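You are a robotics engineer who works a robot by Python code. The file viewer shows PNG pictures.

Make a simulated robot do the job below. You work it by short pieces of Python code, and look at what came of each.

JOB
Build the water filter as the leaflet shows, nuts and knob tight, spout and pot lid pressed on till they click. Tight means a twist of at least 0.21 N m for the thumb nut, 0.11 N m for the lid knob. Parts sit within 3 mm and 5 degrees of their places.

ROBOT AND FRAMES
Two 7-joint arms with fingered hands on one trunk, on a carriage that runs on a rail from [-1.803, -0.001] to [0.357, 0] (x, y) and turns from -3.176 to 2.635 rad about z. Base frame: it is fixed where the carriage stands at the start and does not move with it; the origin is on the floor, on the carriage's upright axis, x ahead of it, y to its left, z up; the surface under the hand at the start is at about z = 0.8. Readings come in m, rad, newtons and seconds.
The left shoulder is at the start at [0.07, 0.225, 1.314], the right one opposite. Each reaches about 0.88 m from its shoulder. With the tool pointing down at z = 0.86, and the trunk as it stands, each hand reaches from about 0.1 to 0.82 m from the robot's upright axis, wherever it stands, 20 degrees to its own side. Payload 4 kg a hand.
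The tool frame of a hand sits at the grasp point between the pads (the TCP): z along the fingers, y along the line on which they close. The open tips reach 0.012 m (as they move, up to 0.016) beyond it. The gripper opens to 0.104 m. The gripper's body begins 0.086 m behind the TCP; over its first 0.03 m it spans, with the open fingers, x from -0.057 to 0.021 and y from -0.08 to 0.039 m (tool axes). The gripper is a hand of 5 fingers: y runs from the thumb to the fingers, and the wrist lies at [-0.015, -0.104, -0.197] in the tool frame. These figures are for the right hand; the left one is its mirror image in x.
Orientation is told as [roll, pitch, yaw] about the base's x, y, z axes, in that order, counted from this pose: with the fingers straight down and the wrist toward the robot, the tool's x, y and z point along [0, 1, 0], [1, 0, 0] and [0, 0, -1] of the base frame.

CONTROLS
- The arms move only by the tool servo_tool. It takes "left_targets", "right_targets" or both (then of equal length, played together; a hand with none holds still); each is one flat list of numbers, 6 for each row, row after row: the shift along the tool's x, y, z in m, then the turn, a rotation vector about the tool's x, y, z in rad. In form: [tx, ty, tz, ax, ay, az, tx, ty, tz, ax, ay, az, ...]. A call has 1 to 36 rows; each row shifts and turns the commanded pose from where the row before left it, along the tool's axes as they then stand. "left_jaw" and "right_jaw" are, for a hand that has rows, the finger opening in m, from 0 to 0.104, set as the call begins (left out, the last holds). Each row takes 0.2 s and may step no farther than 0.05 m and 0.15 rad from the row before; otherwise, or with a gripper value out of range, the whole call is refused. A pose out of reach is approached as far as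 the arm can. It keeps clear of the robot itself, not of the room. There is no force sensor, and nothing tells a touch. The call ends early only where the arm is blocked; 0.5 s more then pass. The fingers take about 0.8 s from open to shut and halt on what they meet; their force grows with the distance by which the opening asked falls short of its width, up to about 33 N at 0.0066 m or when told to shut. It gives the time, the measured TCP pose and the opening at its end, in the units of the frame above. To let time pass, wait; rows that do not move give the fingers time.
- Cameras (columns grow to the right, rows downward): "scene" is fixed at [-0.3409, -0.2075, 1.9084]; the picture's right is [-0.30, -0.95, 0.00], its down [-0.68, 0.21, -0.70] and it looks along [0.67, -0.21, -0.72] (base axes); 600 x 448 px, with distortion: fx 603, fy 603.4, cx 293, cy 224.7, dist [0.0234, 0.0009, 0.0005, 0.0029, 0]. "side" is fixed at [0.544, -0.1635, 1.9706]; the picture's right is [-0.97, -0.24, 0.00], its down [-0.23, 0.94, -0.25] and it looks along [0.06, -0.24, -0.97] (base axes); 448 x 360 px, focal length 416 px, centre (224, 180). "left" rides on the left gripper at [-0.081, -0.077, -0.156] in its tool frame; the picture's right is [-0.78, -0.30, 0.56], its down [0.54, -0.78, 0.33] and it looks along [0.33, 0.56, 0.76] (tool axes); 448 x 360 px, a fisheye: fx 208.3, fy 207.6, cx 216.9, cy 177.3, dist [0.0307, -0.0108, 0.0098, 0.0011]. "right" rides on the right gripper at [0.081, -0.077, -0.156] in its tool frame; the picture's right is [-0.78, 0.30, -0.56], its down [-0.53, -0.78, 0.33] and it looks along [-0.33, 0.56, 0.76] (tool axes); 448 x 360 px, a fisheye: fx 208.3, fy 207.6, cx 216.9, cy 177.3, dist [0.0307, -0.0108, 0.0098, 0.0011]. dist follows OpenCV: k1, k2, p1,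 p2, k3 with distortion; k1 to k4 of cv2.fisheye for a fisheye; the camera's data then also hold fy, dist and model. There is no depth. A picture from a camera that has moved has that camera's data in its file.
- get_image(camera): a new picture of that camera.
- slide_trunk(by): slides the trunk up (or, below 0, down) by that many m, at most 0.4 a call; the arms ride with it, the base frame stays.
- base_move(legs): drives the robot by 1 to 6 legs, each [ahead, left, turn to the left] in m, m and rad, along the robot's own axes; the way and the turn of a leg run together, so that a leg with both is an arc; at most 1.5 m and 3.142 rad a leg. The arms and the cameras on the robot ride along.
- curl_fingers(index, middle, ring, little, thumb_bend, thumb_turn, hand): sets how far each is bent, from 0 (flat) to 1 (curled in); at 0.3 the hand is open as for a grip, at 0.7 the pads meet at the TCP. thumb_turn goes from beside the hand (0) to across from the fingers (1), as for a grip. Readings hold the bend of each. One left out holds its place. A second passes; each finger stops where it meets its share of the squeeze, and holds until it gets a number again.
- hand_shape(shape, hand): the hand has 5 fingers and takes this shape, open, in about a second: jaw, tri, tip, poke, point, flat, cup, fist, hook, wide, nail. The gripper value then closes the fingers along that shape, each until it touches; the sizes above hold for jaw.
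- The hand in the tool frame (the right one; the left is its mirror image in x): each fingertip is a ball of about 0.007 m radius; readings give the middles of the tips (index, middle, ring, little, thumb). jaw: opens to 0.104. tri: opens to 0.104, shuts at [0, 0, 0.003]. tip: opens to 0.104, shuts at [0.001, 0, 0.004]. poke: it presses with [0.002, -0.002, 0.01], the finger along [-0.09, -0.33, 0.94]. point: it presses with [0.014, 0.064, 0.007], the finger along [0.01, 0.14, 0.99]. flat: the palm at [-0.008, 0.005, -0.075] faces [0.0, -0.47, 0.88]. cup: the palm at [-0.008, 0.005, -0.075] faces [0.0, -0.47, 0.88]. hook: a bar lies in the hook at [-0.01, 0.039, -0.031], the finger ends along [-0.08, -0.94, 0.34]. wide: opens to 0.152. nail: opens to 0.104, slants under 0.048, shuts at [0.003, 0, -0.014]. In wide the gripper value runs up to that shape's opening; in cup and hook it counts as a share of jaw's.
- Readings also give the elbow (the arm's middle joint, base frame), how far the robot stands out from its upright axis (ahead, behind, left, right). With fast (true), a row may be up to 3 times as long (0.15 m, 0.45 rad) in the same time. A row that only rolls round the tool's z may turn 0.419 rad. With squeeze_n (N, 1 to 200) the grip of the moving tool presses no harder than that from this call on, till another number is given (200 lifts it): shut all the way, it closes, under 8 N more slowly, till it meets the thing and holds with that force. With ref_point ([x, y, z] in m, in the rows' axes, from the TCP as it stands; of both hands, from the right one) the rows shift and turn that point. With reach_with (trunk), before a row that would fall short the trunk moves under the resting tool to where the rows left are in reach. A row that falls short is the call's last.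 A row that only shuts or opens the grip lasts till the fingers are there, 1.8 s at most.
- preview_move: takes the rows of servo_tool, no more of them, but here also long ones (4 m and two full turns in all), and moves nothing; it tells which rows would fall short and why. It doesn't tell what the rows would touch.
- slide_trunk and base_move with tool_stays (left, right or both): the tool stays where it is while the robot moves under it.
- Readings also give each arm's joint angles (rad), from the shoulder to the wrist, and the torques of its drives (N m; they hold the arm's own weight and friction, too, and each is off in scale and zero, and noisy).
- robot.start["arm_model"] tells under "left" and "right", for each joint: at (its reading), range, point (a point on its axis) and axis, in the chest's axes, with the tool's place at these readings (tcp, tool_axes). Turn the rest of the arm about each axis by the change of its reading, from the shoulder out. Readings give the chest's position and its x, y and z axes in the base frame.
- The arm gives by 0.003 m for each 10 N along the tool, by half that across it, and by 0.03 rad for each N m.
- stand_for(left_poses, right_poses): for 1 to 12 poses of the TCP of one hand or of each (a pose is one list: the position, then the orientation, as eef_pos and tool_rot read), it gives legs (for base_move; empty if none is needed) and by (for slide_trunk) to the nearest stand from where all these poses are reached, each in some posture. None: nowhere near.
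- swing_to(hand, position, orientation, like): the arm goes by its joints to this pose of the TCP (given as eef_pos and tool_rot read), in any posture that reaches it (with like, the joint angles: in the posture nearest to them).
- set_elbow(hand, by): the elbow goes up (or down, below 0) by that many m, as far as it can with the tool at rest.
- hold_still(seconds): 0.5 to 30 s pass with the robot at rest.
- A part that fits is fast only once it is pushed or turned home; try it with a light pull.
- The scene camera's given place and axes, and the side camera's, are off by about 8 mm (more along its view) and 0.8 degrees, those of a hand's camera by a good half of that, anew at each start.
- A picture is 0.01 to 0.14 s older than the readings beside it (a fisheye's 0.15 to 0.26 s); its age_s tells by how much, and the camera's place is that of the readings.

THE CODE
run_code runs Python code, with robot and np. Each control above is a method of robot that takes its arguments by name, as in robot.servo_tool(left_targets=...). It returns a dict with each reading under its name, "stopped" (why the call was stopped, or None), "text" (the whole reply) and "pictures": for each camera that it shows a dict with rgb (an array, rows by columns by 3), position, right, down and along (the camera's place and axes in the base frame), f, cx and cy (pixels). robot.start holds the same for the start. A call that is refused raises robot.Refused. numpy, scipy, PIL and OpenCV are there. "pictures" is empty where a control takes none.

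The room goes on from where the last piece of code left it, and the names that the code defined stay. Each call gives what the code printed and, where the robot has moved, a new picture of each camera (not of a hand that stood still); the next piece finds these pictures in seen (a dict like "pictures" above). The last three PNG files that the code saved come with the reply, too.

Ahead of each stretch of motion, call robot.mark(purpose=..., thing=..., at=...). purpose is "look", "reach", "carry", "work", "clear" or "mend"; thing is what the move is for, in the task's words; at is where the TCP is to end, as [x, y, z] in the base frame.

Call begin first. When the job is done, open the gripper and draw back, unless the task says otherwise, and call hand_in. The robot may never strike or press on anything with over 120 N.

Request:
begin()

```text
The code runs in /workdir/runs/start0.
time_s: 0.0
left_eef_pos: [0.6218, -0.0515, 1.1331]
left_tool_rot: [0.0, 0.0, 0.003]
left_gripper_width: 0.1038
left_shape: jaw
left_bend: [0.3, 0.3, 0.3, 0.3, 0.3, 0.97]
left_fingertips: [[-0.0067, 0.0586, 0.003], [0.0111, 0.0585, 0.0046], [0.0284, 0.0593, 0.0005], [0.0435, 0.0574, -0.0192], [0.0, -0.059, 0.0018]]
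left_joint angles: [1.26, 0.091, -1.101, 1.456, 0.583, -1.672, 1.068]
left_joint torques: [19.2, -1.57, 5.67, 1.29, -0.63, 0.5, 0.18]
left_elbow: [0.3967, 0.2387, 1.2177]
right_eef_pos: [0.3254, -0.396, 1.0727]
right_tool_rot: [0.002, 0.001, 0.001]
right_gripper_width: 0.1035
right_shape: jaw
right_bend: [0.3, 0.3, 0.3, 0.3, 0.3, 0.97]
right_fingertips: [[0.0064, 0.058, 0.0026], [-0.0117, 0.0589, 0.0038], [-0.0286, 0.058, 0.0], [-0.044, 0.0568, -0.0182], [-0.0003, -0.0596, 0.0021]]
right_joint angles: [-0.532, 0.719, 0.822, 2.51, 1.016, -1.541, 0.208]
right_joint torques: [-0.1, 7.43, 5.52, 3.37, -0.13, 0.82, 0.21]
right_elbow: [-0.042, -0.4619, 1.0943]
trunk travel left (down, up): [-0.81, 0.13]
robot x, y, heading: [0.0017, -0.0009, -0.003]
stands out: [0.699, 2.024, 0.31, 0.537]
chest position: [0.0006, -0.0004, 1.3143]
chest axes: [[1.0, 0.0, 0.0], [0.0, 1.0, 0.0], [0.0, 0.0, 1.0]]
at 0 s; pictures: scene, right, left, side
```

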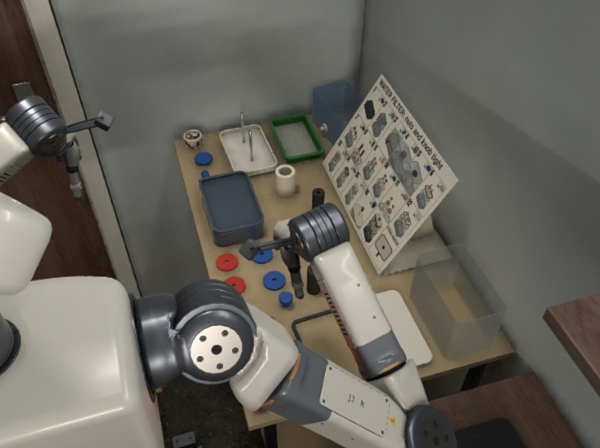

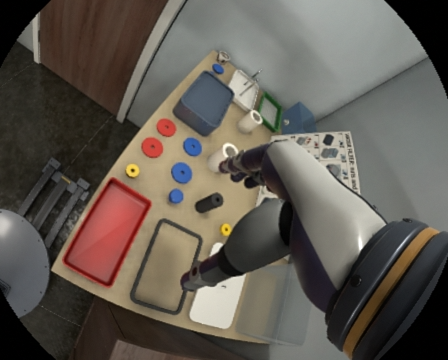

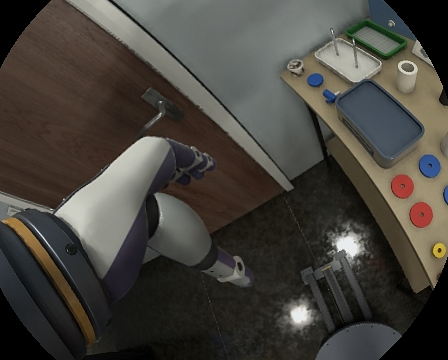

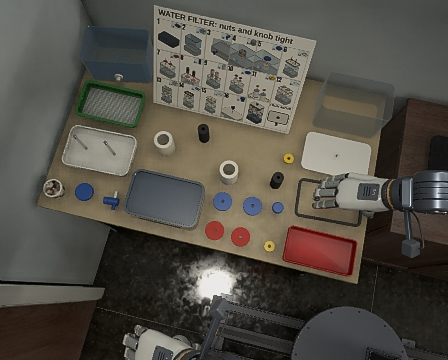

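```python
from PIL import Image
import cv2, json
S=robot.start
print(S.keys())
for k,v in S['pictures'].items():
    print(k,{a:(b if a!='rgb' else b.shape) for a,b in v.items()})
print(S['arm_model'])
def crop(rgb,x0,y0,x1,y1,s,name):
    im=Image.fromarray(rgb).crop((x0,y0,x1,y1)).resize((int((x1-x0)*s),int((y1-y0)*s)),Image.LANCZOS); im.save(name)
crop(S['pictures']['side']['rgb'],140,0,330,140,7,'a.png')
crop(S['pictures']['scene']['rgb'],310,60,470,290,6,'b.png')
crop(S['pictures']['side']['rgb'],20,0,420,300,3.5,'c.png')
```

```text
dict_keys(['stopped', 'text', 'time_s', 'left_eef_pos', 'left_tool_rot', 'left_gripper_width', 'left_shape', 'left_bend', 'left_fingertips', 'left_joint angles', 'left_joint torques', 'left_elbow', 'right_eef_pos', 'right_tool_rot', 'right_gripper_width', 'right_shape', 'right_bend', 'right_fingertips', 'right_joint angles', 'right_joint torques', 'right_elbow', 'trunk travel left (down, up)', 'robot x, y, heading', 'stands out', 'chest position', 'chest axes', 'pictures', 'arm_model'])
scene {'position': array([-0.3409, -0.2075,  1.9084]), 'right': array([-0.2968, -0.9549,  0.    ]), 'down': array([-0.6829,  0.2122, -0.699 ]), 'along': array([ 0.6675, -0.2075, -0.7151]), 'f': 603.0, 'cx': 293.0, 'cy': 224.7, 'fy': 603.4, 'dist': array([0.0234, 0.0009, 0.0005, 0.0029, 0.    ]), 'model': 'radial', 'age_s': 0.079, 'rgb': (448, 600, 3)}
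right {'position': array([ 0.2472, -0.3145,  1.2287]), 'right': array([ 0.2989, -0.776 ,  0.5552]), 'down': array([-0.7762, -0.5362, -0.3317]), 'along': array([ 0.5552, -0.3318, -0.7627]), 'f': 208.3, 'cx': 216.9, 'cy': 177.3, 'fy': 207.6, 'dist': array([ 0.0307, -0.0108,  0.0098,  0.0011]), 'model': 'fisheye', 'age_s': 0.172, 'rgb': (360, 448, 3)}
left {'position': array([ 0.5461, -0.1325,  1.2887]), 'right': array([-0.2952, -0.7763, -0.5569]), 'down': array([-0.7768,  0.5344, -0.3331]), 'along': array([ 0.5562,  0.3343, -0.7609]), 'f': 208.3, 'cx': 216.9, 'cy': 177.3, 'fy': 207.6, 'dist': array([ 0.0307, -0.0108,  0.0098,  0.0011]), 'model': 'fisheye', 'age_s': 0.233, 'rgb': (360, 448, 3)}
side {'position': array([ 0.544 , -0.1635,  1.9706]), 'right': array([-0.9708, -0.2397,  0.    ]), 'down': array([-0.2322,  0.9404, -0.2485]), 'along': array([ 0.0596, -0.2412, -0.9686]), 'f': 416.4, 'cx': 224.0, 'cy': 180.0, 'age_s': 0.094, 'rgb': (360, 448, 3)}
{'left': {'at': [1.26065, 0.09163, -1.1006, 1.45578, 0.58346, -1.67203, 1.06779], 'range': [[-1.15192, 2.96706], [-0.40143, 2.56563], [-2.56563, 2.56563], [0.03491, 2.51327], [-2.86234, 2.86234], [-2.00713, 2.00713], [-3.00197, 3.00197]], 'point': [[0.07, 0.155, 0.0], [0.07, 0.225, 0.0], [0.1667, 0.2343, -0.031], [0.3967, 0.2383, -0.0952], [0.4482, 0.1529, -0.0644], [0.5185, -0.0367, 0.0159], [0.5516, -0.0366, -0.028]], 'axis': [[0.0, -1.0, 0.0], [0.3052, 0.0, 0.9523], [-0.9483, -0.0914, 0.3039], [-0.2326, -0.4511, -0.8616], [-0.3233, 0.8714, -0.369], [-0.6995, -0.4827, -0.5271], [-0.6015, -0.0008, 0.7989]], 'slides': [False, False, False, False, False, False, False], 'tcp': [0.6229, -0.0515, -0.1814], 'tool_axes': [[-0.001, 1.0, 0.0002], [1.0, 0.001, -0.0004], [-0.0004, 0.0002, -1.0]]}, 'right': {'at': [-0.53233, 0.71838, 0.82205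, 2.50996, 1.01596, -1.54182, 0.207], 'range': [[-1.15192, 2.96706], [-0.40143, 2.56563], [-2.56563, 2.56563], [0.03491, 2.51327], [-2.86234, 2.86234], [-2.00713, 2.00713], [-3.00197, 3.00197]], 'point': [[0.07, -0.155, 0.0], [0.07, -0.225, 0.0], [0.031, -0.2921, -0.0662], [-0.0433, -0.4598, -0.2192], [0.0474, -0.4554, -0.1679], [0.2213, -0.4107, -0.0449], [0.2543, -0.4106, -0.0889]], 'axis': [[0.0, -1.0, 0.0], [-0.8616, 0.0, 0.5075], [-0.3821, -0.6581, -0.6487], [-0.4039, -0.5125, 0.7578], [0.7992, 0.2055, 0.5649], [0.1657, -0.9787, 0.1217], [0.6008, 0.0023, -0.7994]], 'slides': [False, False, False, False, False, False, False], 'tcp': [0.3255, -0.3952, -0.2423], 'tool_axes': [[-0.0013, 1.0, 0.0019], [1.0, 0.0013, -0.0013], [-0.0013, 0.0019, -1.0]]}}
at 0 s; pictures: a.png, b.png, c.png
```

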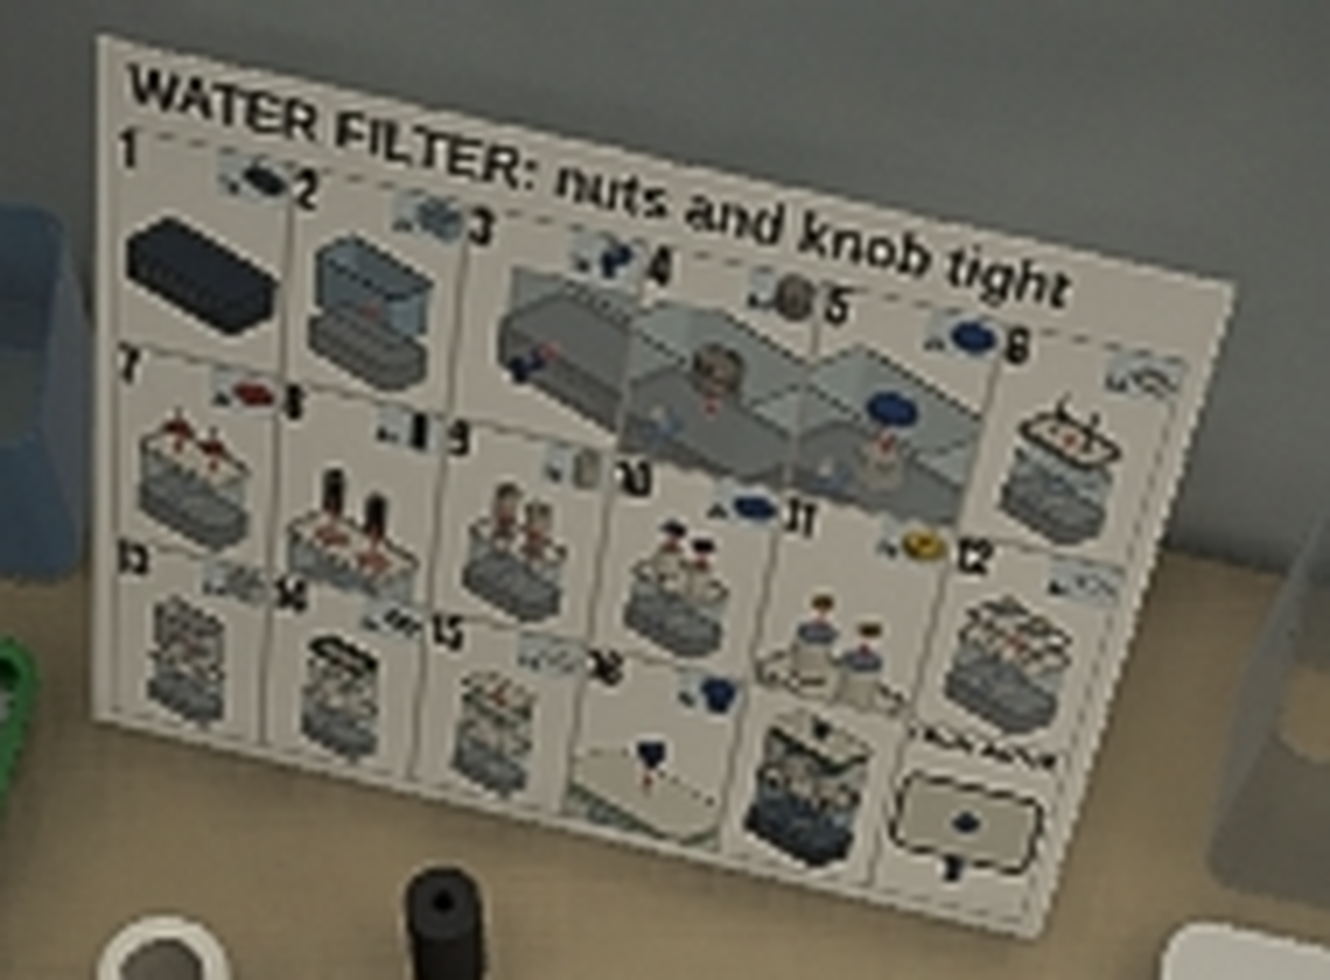

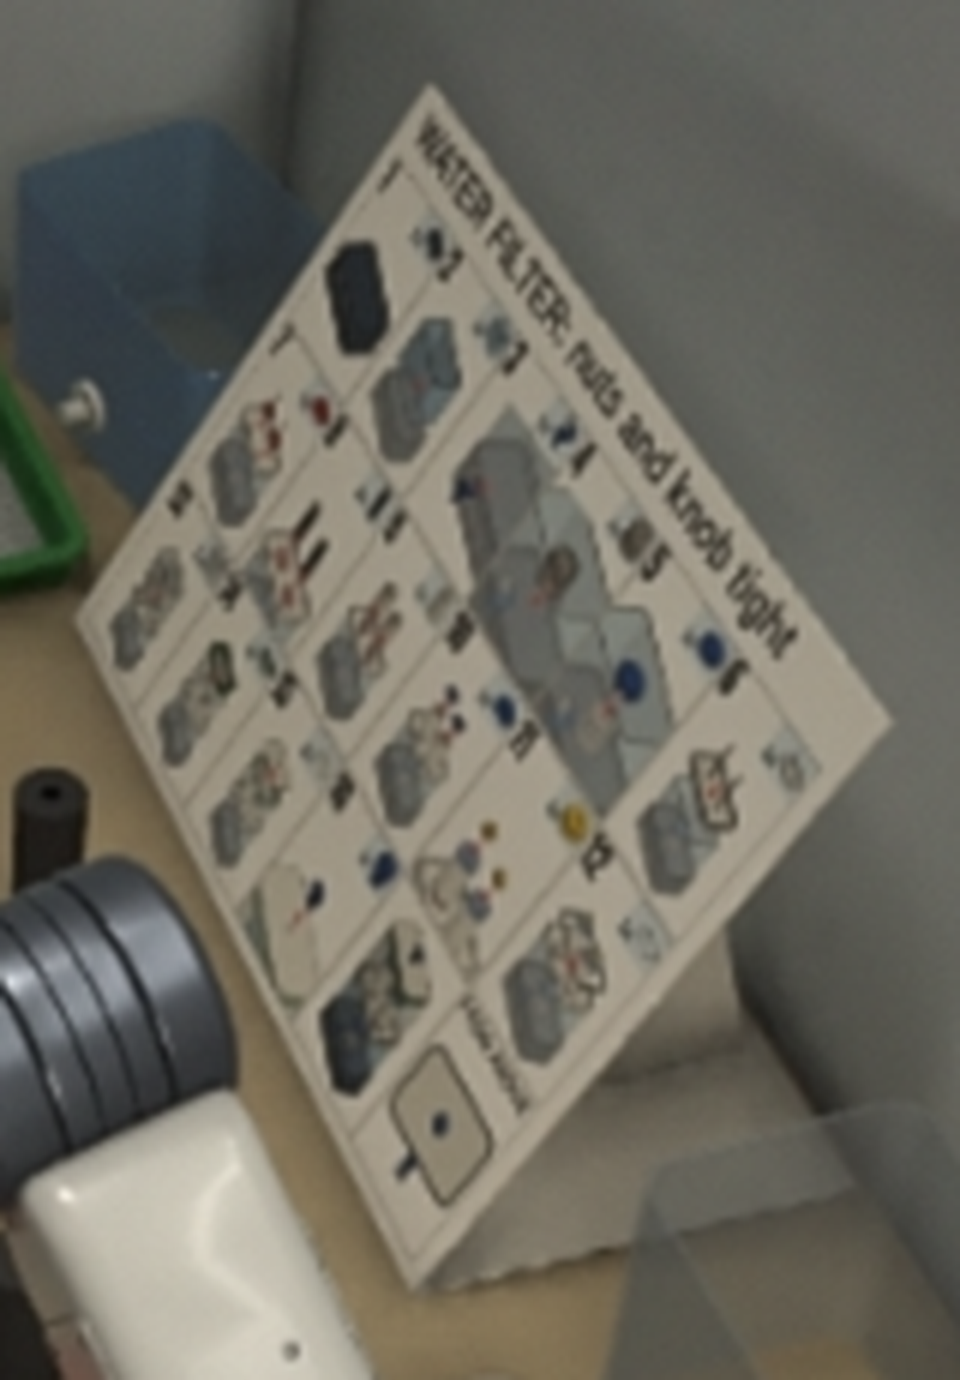

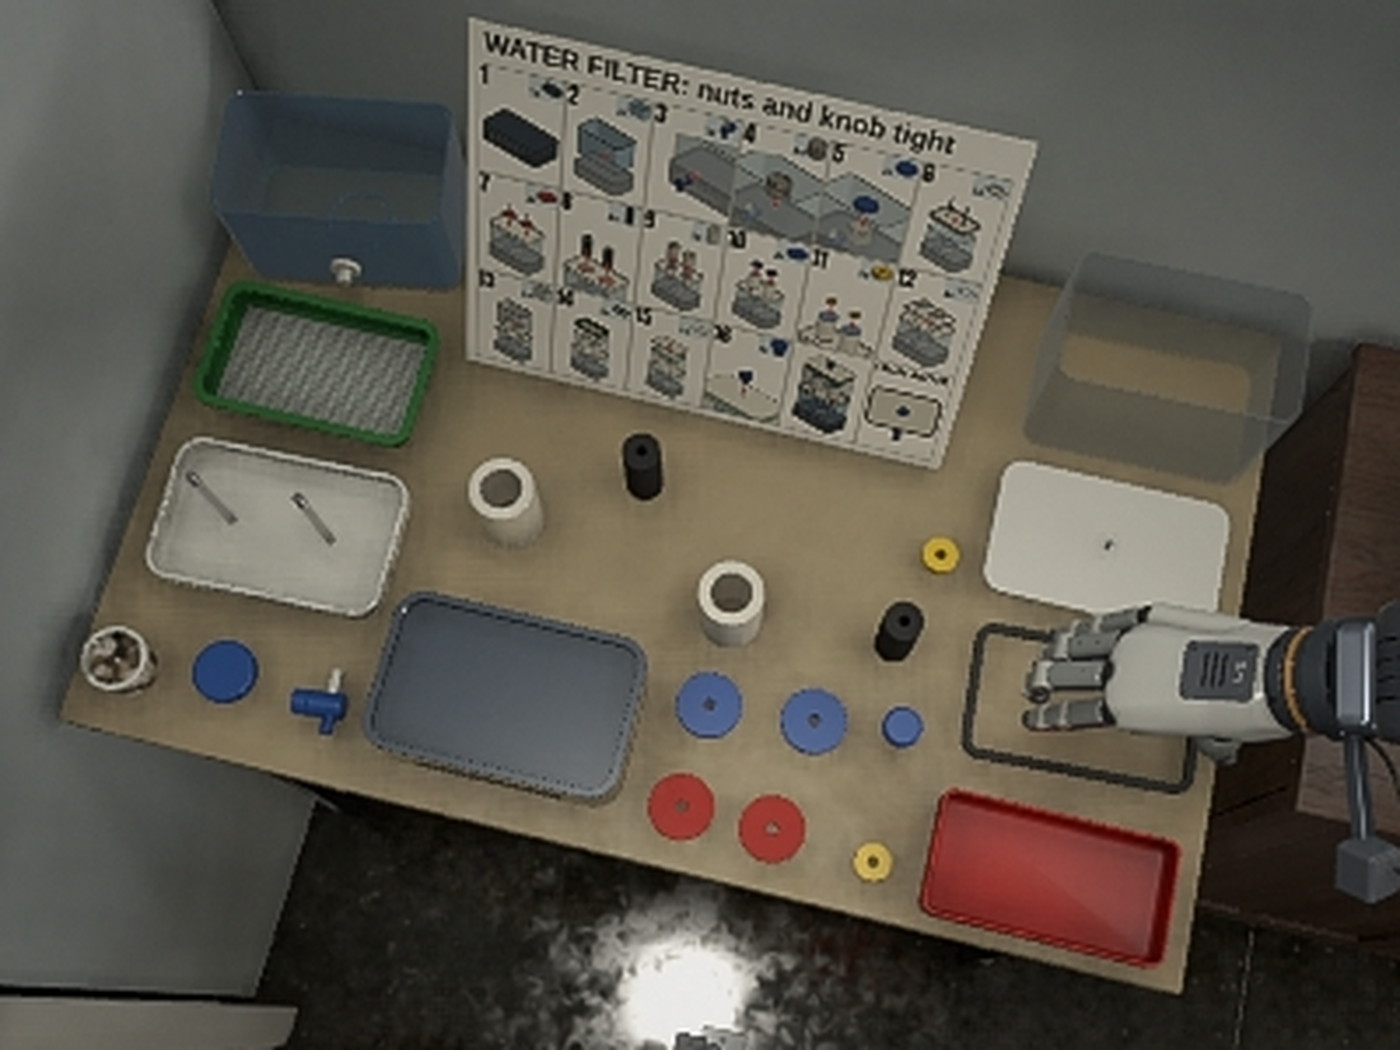

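```python
from scipy.spatial.transform import Rotation as Rot
from PIL import ImageDraw
def proj(c,P):
    P=np.asarray(P,float); d=P-c['position']
    x=d@c['right']; y=d@c['down']; z=d@c['along']
    f=c['f']; fy=c.get('fy',f); m=c.get('model')
    if m=='fisheye':
        r=np.hypot(x,y)+1e-12; th=np.arctan2(r,z); k=c['dist']
        td=th*(1+k[0]*th**2+k[1]*th**4+k[2]*th**6+k[3]*th**8)
        u=f*td*x/r+c['cx']; v=fy*td*y/r+c['cy']
    else:
        a=x/z;b=y/z
        if m=='radial':
            k=c['dist']; r2=a*a+b*b; g=1+k[0]*r2+k[1]*r2**2+k[4]*r2**3
            a,b=a*g+2*k[2]*a*b+k[3]*(r2+2*a*a), b*g+k[2]*(r2+2*b*b)+2*k[3]*a*b
        u=f*a+c['cx']; v=fy*b+c['cy']
    return np.stack([u,v],-1)
def ray(c,uv):
    uv=np.asarray(uv,float); f=c['f']; fy=c.get('fy',f); m=c.get('model')
    a=(uv[...,0]-c['cx'])/f; b=(uv[...,1]-c['cy'])/fy
    if m=='fisheye':
        td=np.hypot(a,b)+1e-12; th=td.copy() if hasattr(td,'copy') else td; k=c['dist']
        for _ in range(20): th=td/(1+k[0]*th**2+k[1]*th**4+k[2]*th**6+k[3]*th**8)
        x=np.sin(th)*a/td; y=np.sin(th)*b/td; z=np.cos(th)
    else:
        x,y=a,b
        if m=='radial':
            k=c['dist']
            for _ in range(20):
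                r2=x*x+y*y; g=1+k[0]*r2+k[1]*r2**2+k[4]*r2**3
                x,y=(a-(2*k[2]*x*y+k[3]*(r2+2*x*x)))/g,(b-(k[2]*(r2+2*y*y)+2*k[3]*x*y))/g
        z=np.ones_like(x)
    d=np.asarray(x)[...,None]*c['right']+np.asarray(y)[...,None]*c['down']+np.asarray(z)[...,None]*c['along']
    return d/np.linalg.norm(d,axis=-1,keepdims=True)
def onz(c,uv,z):
    d=ray(c,uv); t=(z-c['position'][2])/d[...,2]; return c['position']+d*np.asarray(t)[...,None]
def tri(obs):
    A=np.zeros((3,3));b=np.zeros(3)
    for c,uv in obs:
        d=ray(c,uv); M=np.eye(3)-np.outer(d,d); A+=M; b+=M@c['position']
    p=np.linalg.solve(A,b)
    return p,[np.round(proj(c,p)-np.array(uv),1) for c,uv in obs]
def warp(c,O,ex,ey,w,h,res):
    u,v=np.meshgrid(np.arange(w),np.arange(h))
    P=np.array(O)+u[...,None]*res*np.array(ex)+v[...,None]*res*np.array(ey)
    q=proj(c,P).astype(np.float32)
    return cv2.remap(c['rgb'],q[...,0],q[...,1],cv2.INTER_CUBIC)
def top(c,z,x0,x1,y0,y1,res=0.001,grid=0.05,name=None):
    # viewed as by one who faces -y: right = -x, down = +y
    w=int((x1-x0)/res);h=int((y1-y0)/res)
    im=Image.fromarray(warp(c,[x1,y0,z],[-1,0,0],[0,1,0],w,h,res)); d=ImageDraw.Draw(im,'RGBA')
    if grid:
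        for x in np.arange(np.ceil(x0/grid)*grid,x1,grid):
            u=(x1-x)/res; d.line([u,0,u,h],fill=(0,255,255,60)); d.text((u+2,2),'%.3f'%x,fill=(255,255,0,255))
        for y in np.arange(np.ceil(y0/grid)*grid,y1,grid):
            v=(y-y0)/res; d.line([0,v,w,v],fill=(0,255,255,60)); d.text((2,v+2),'%.3f'%y,fill=(255,255,0,255))
    if name: im.save(name)
    return im
P0=S['pictures']
top(P0['side'],0.8,0.1,1.2,-0.9,-0.1,0.0008,name='a.png')
top(P0['scene'],0.8,0.1,1.2,-0.9,-0.1,0.0008,name='b.png')
top(P0['right'],0.8,0.1,1.2,-0.9,-0.1,0.0008,name='c.png')
```

```text
at 0 s; pictures: a.png, b.png, c.png
```

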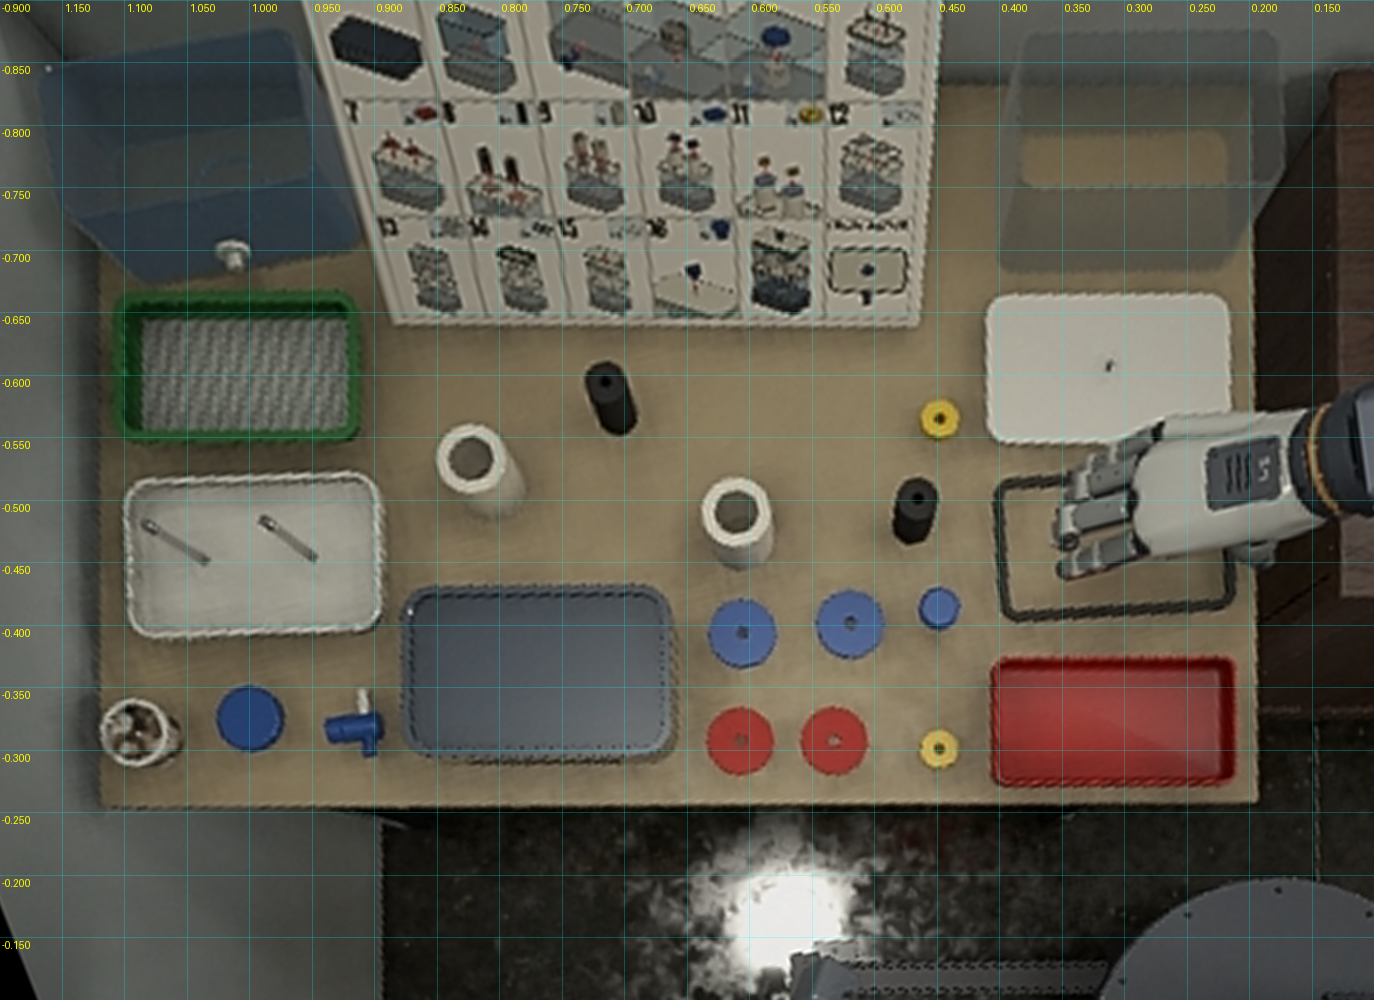

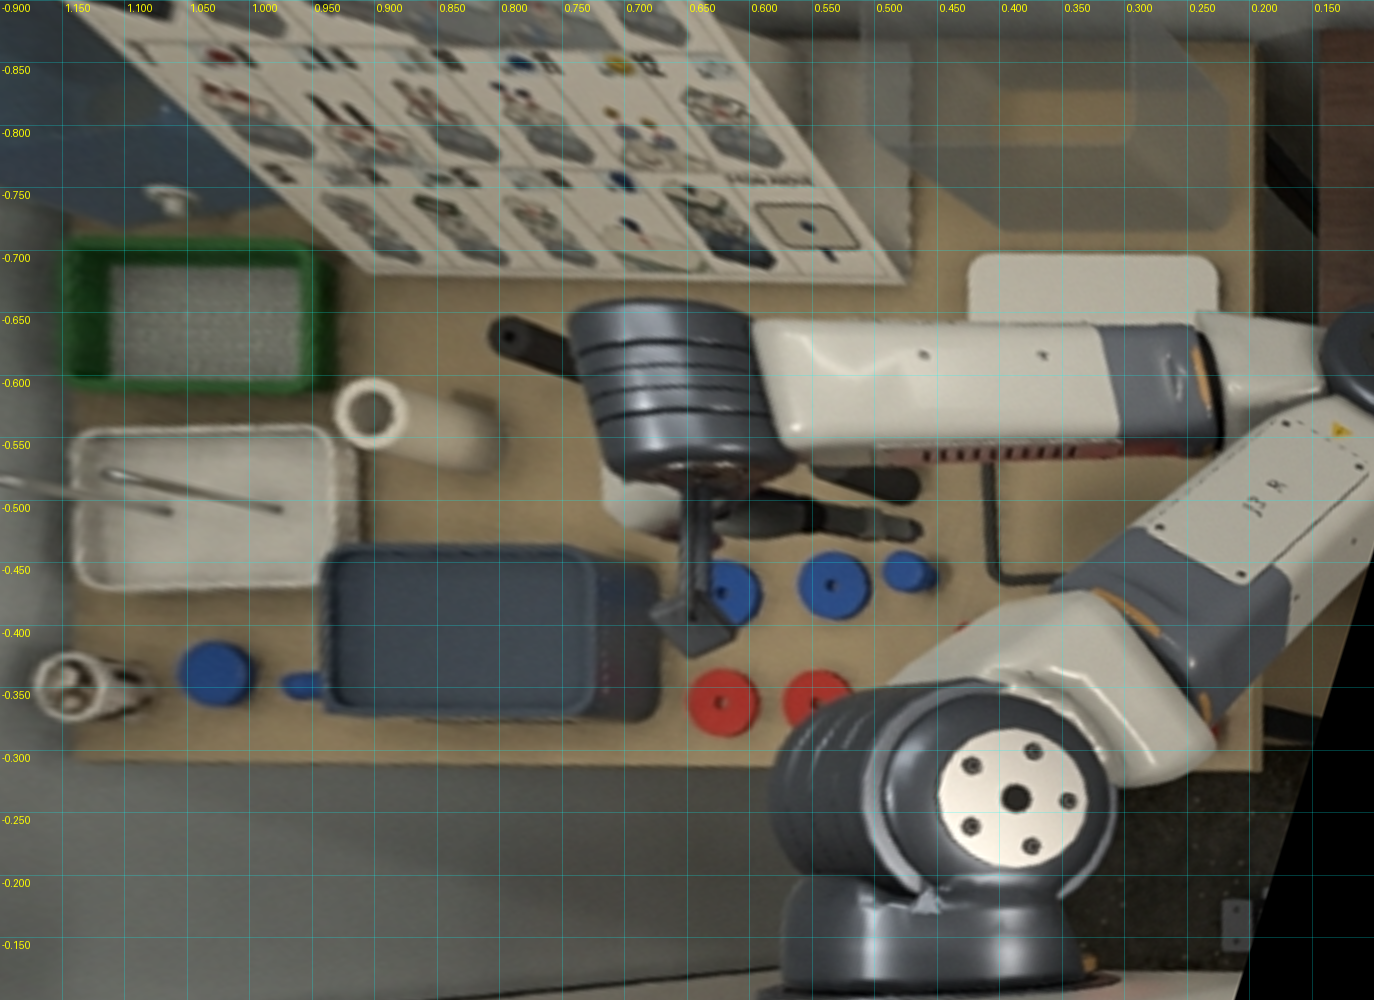

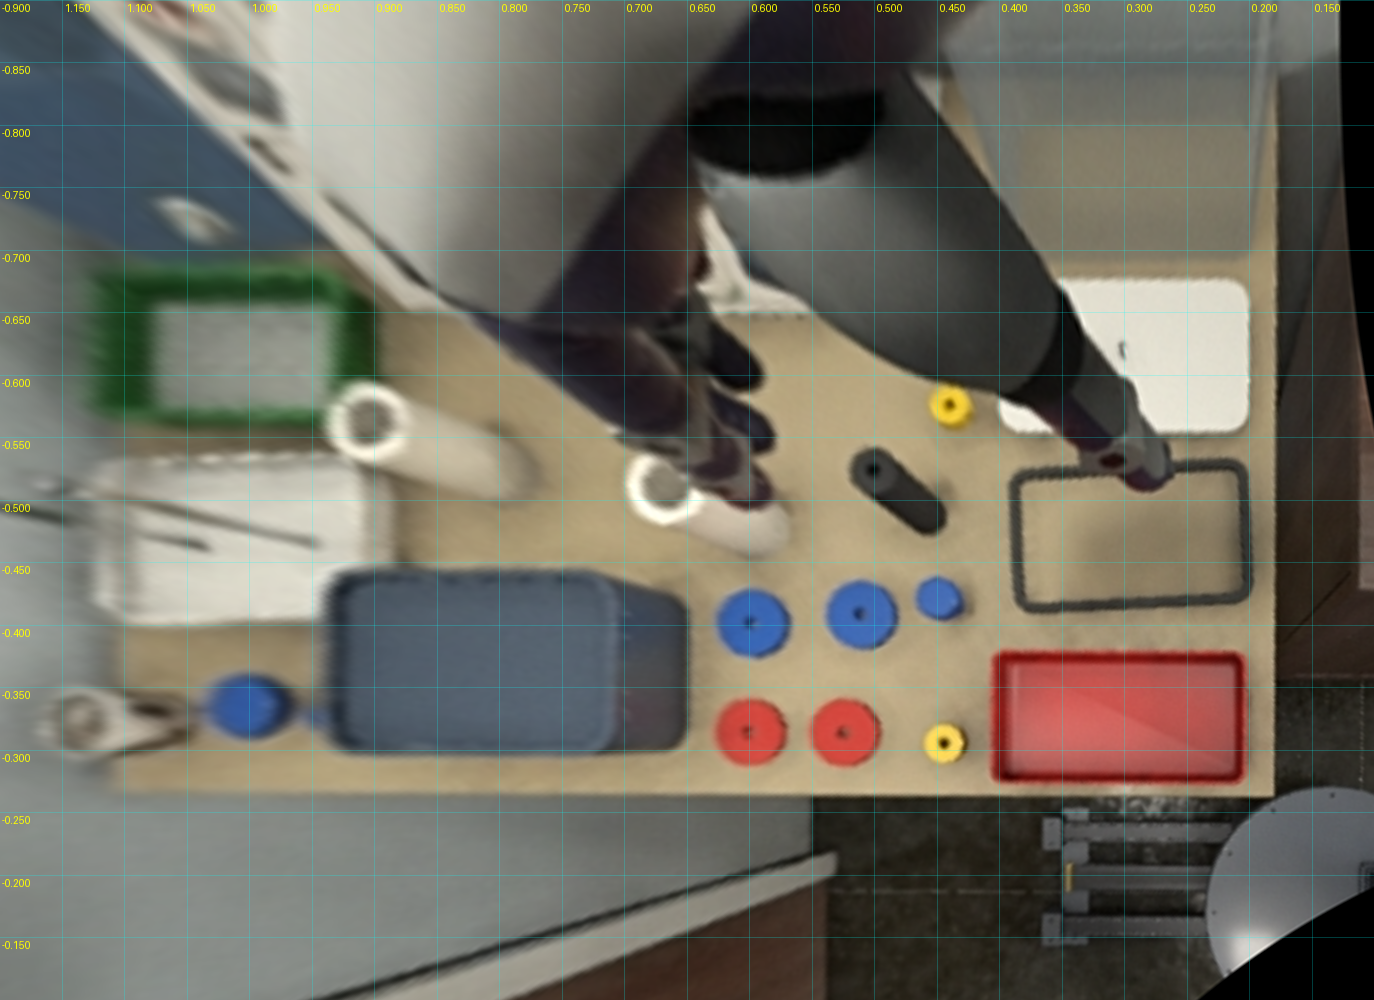

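```python
def rectq(rgb,q,W=1500,H=1060):
    M=cv2.getPerspectiveTransform(np.float32(q),np.float32([[0,0],[W,0],[W,H],[0,H]]))
    return cv2.warpPerspective(rgb,M,(W,H),flags=cv2.INTER_LANCZOS4)
qs=[(153.8,4.6),(316,40),(288.5,133.5),(152.8,102.3)]
qc=[(381.5,73.5),(458.5,179.5),(378.5,274.5),(322,163)]
Image.fromarray(rectq(P0['side']['rgb'],qs)).save('a.png')
Image.fromarray(rectq(P0['scene']['rgb'],qc)).save('b.png')
for a,b in zip(qs,qc): print(tri([(P0['side'],a),(P0['scene'],b)]))
crop(P0['scene']['rgb'],170,70,370,320,5,'c.png')
```

```text
(array([ 0.88266171, -0.80870132,  1.06730999]), [array([ 1.2, -7.3]), array([-5.7,  4.1])])
(array([ 0.46406813, -0.80681389,  1.06341664]), [array([ 1.8, -6.1]), array([-6.1,  4. ])])
(array([ 0.4634457 , -0.65254895,  0.81107191]), [array([ 1.3, -5.1]), array([-5.9,  2.9])])
(array([ 0.88350644, -0.65575024,  0.81184891]), [array([ 1.3, -6.1]), array([-6.,  3.])])
at 0 s; pictures: a.png, b.png, c.png
```

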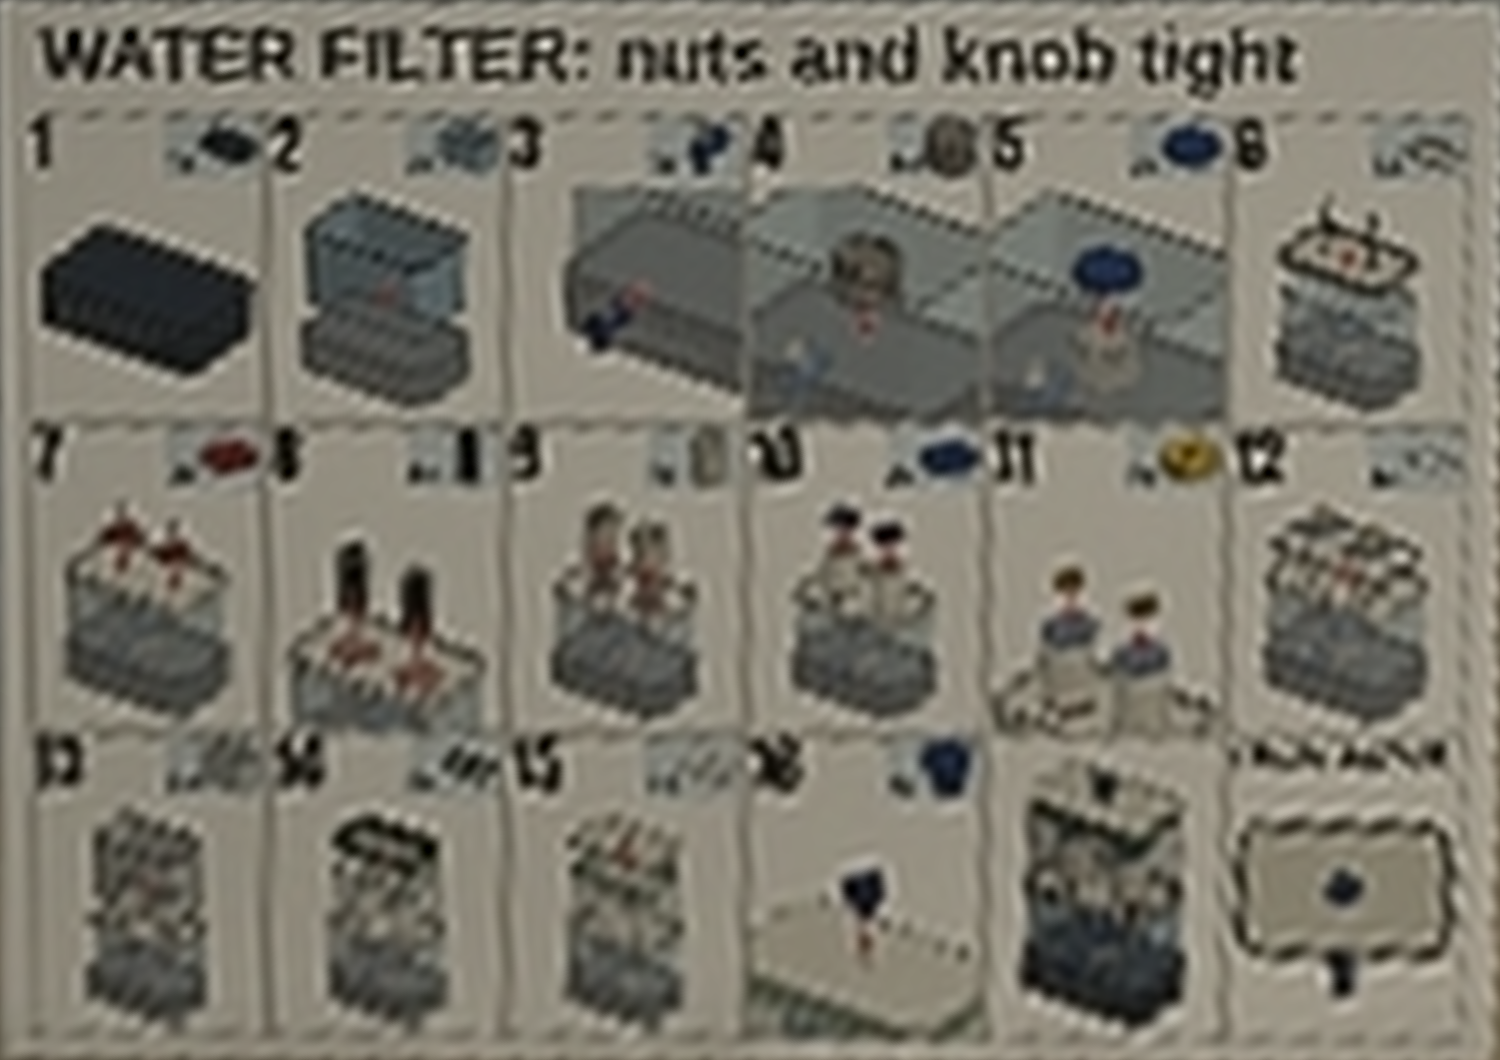

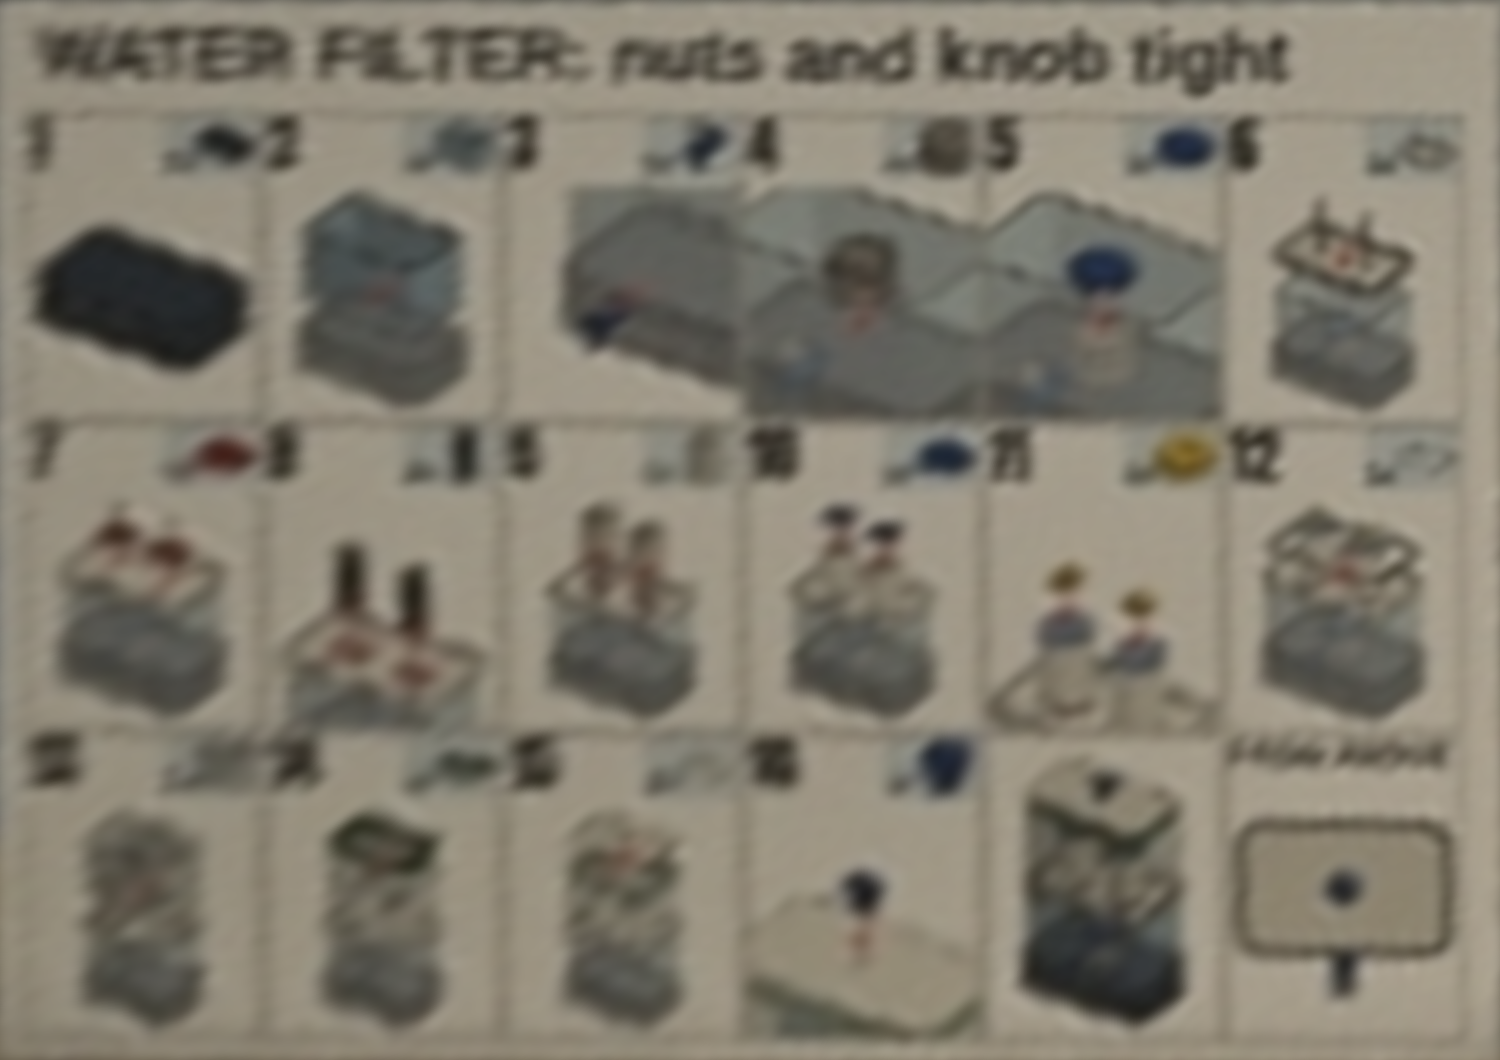

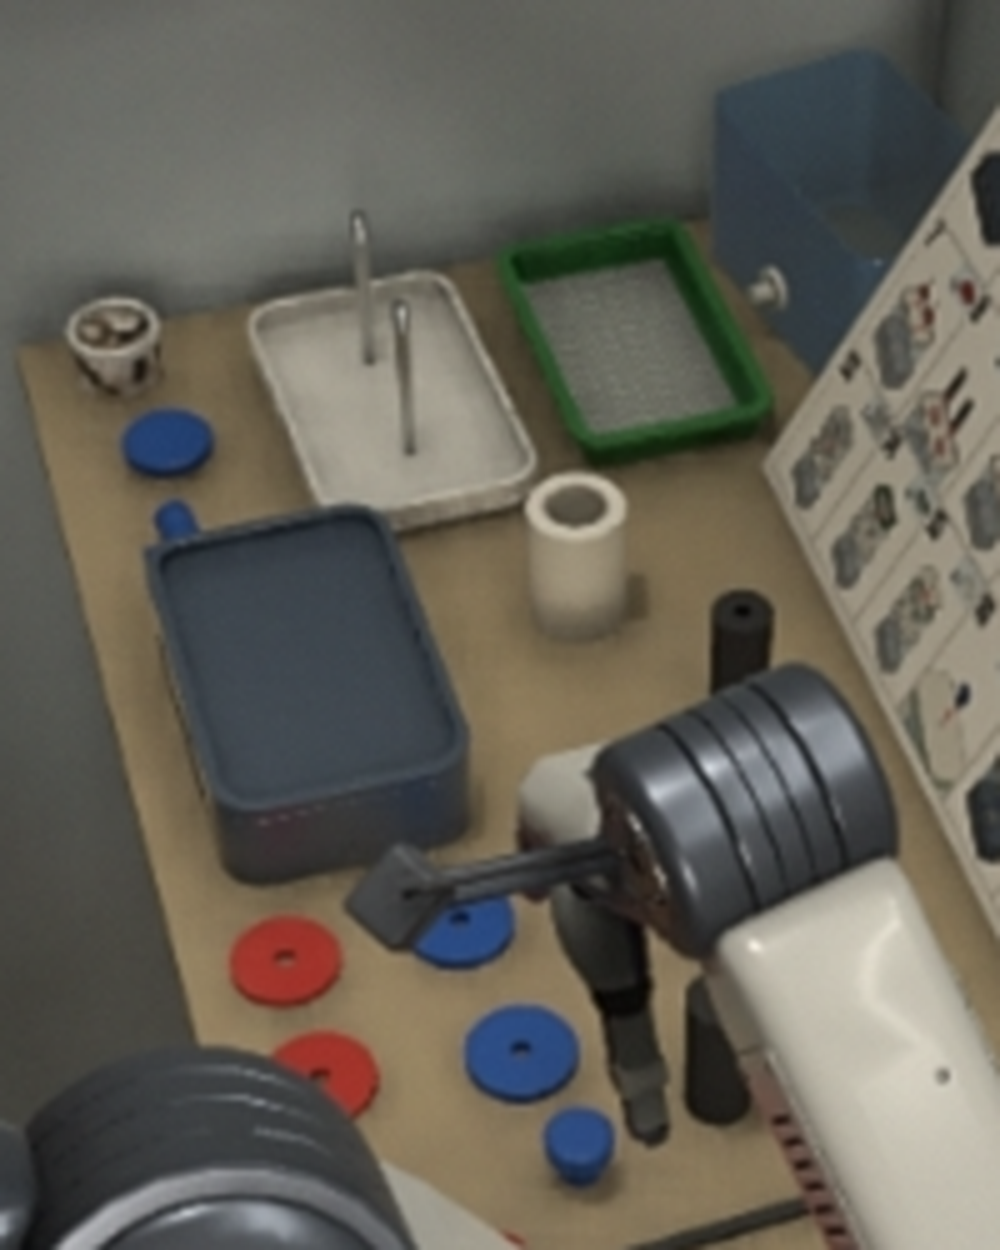

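```python
import time
def big(c,s,name,g=1.0):
    rgb=c['rgb']
    if g!=1: rgb=(255*(rgb/255.)**g).astype(np.uint8)
    crop(rgb,0,0,rgb.shape[1],rgb.shape[0],s,name)
big(P0['scene'],2.4,'a.png',0.6); big(P0['side'],3,'b.png',0.6); big(P0['right'],3,'c.png',0.7)
print([m for m in dir(robot) if not m.startswith('_')])
```

```text
['Refused', 'start']
at 0 s; pictures: a.png, b.png, c.png
```

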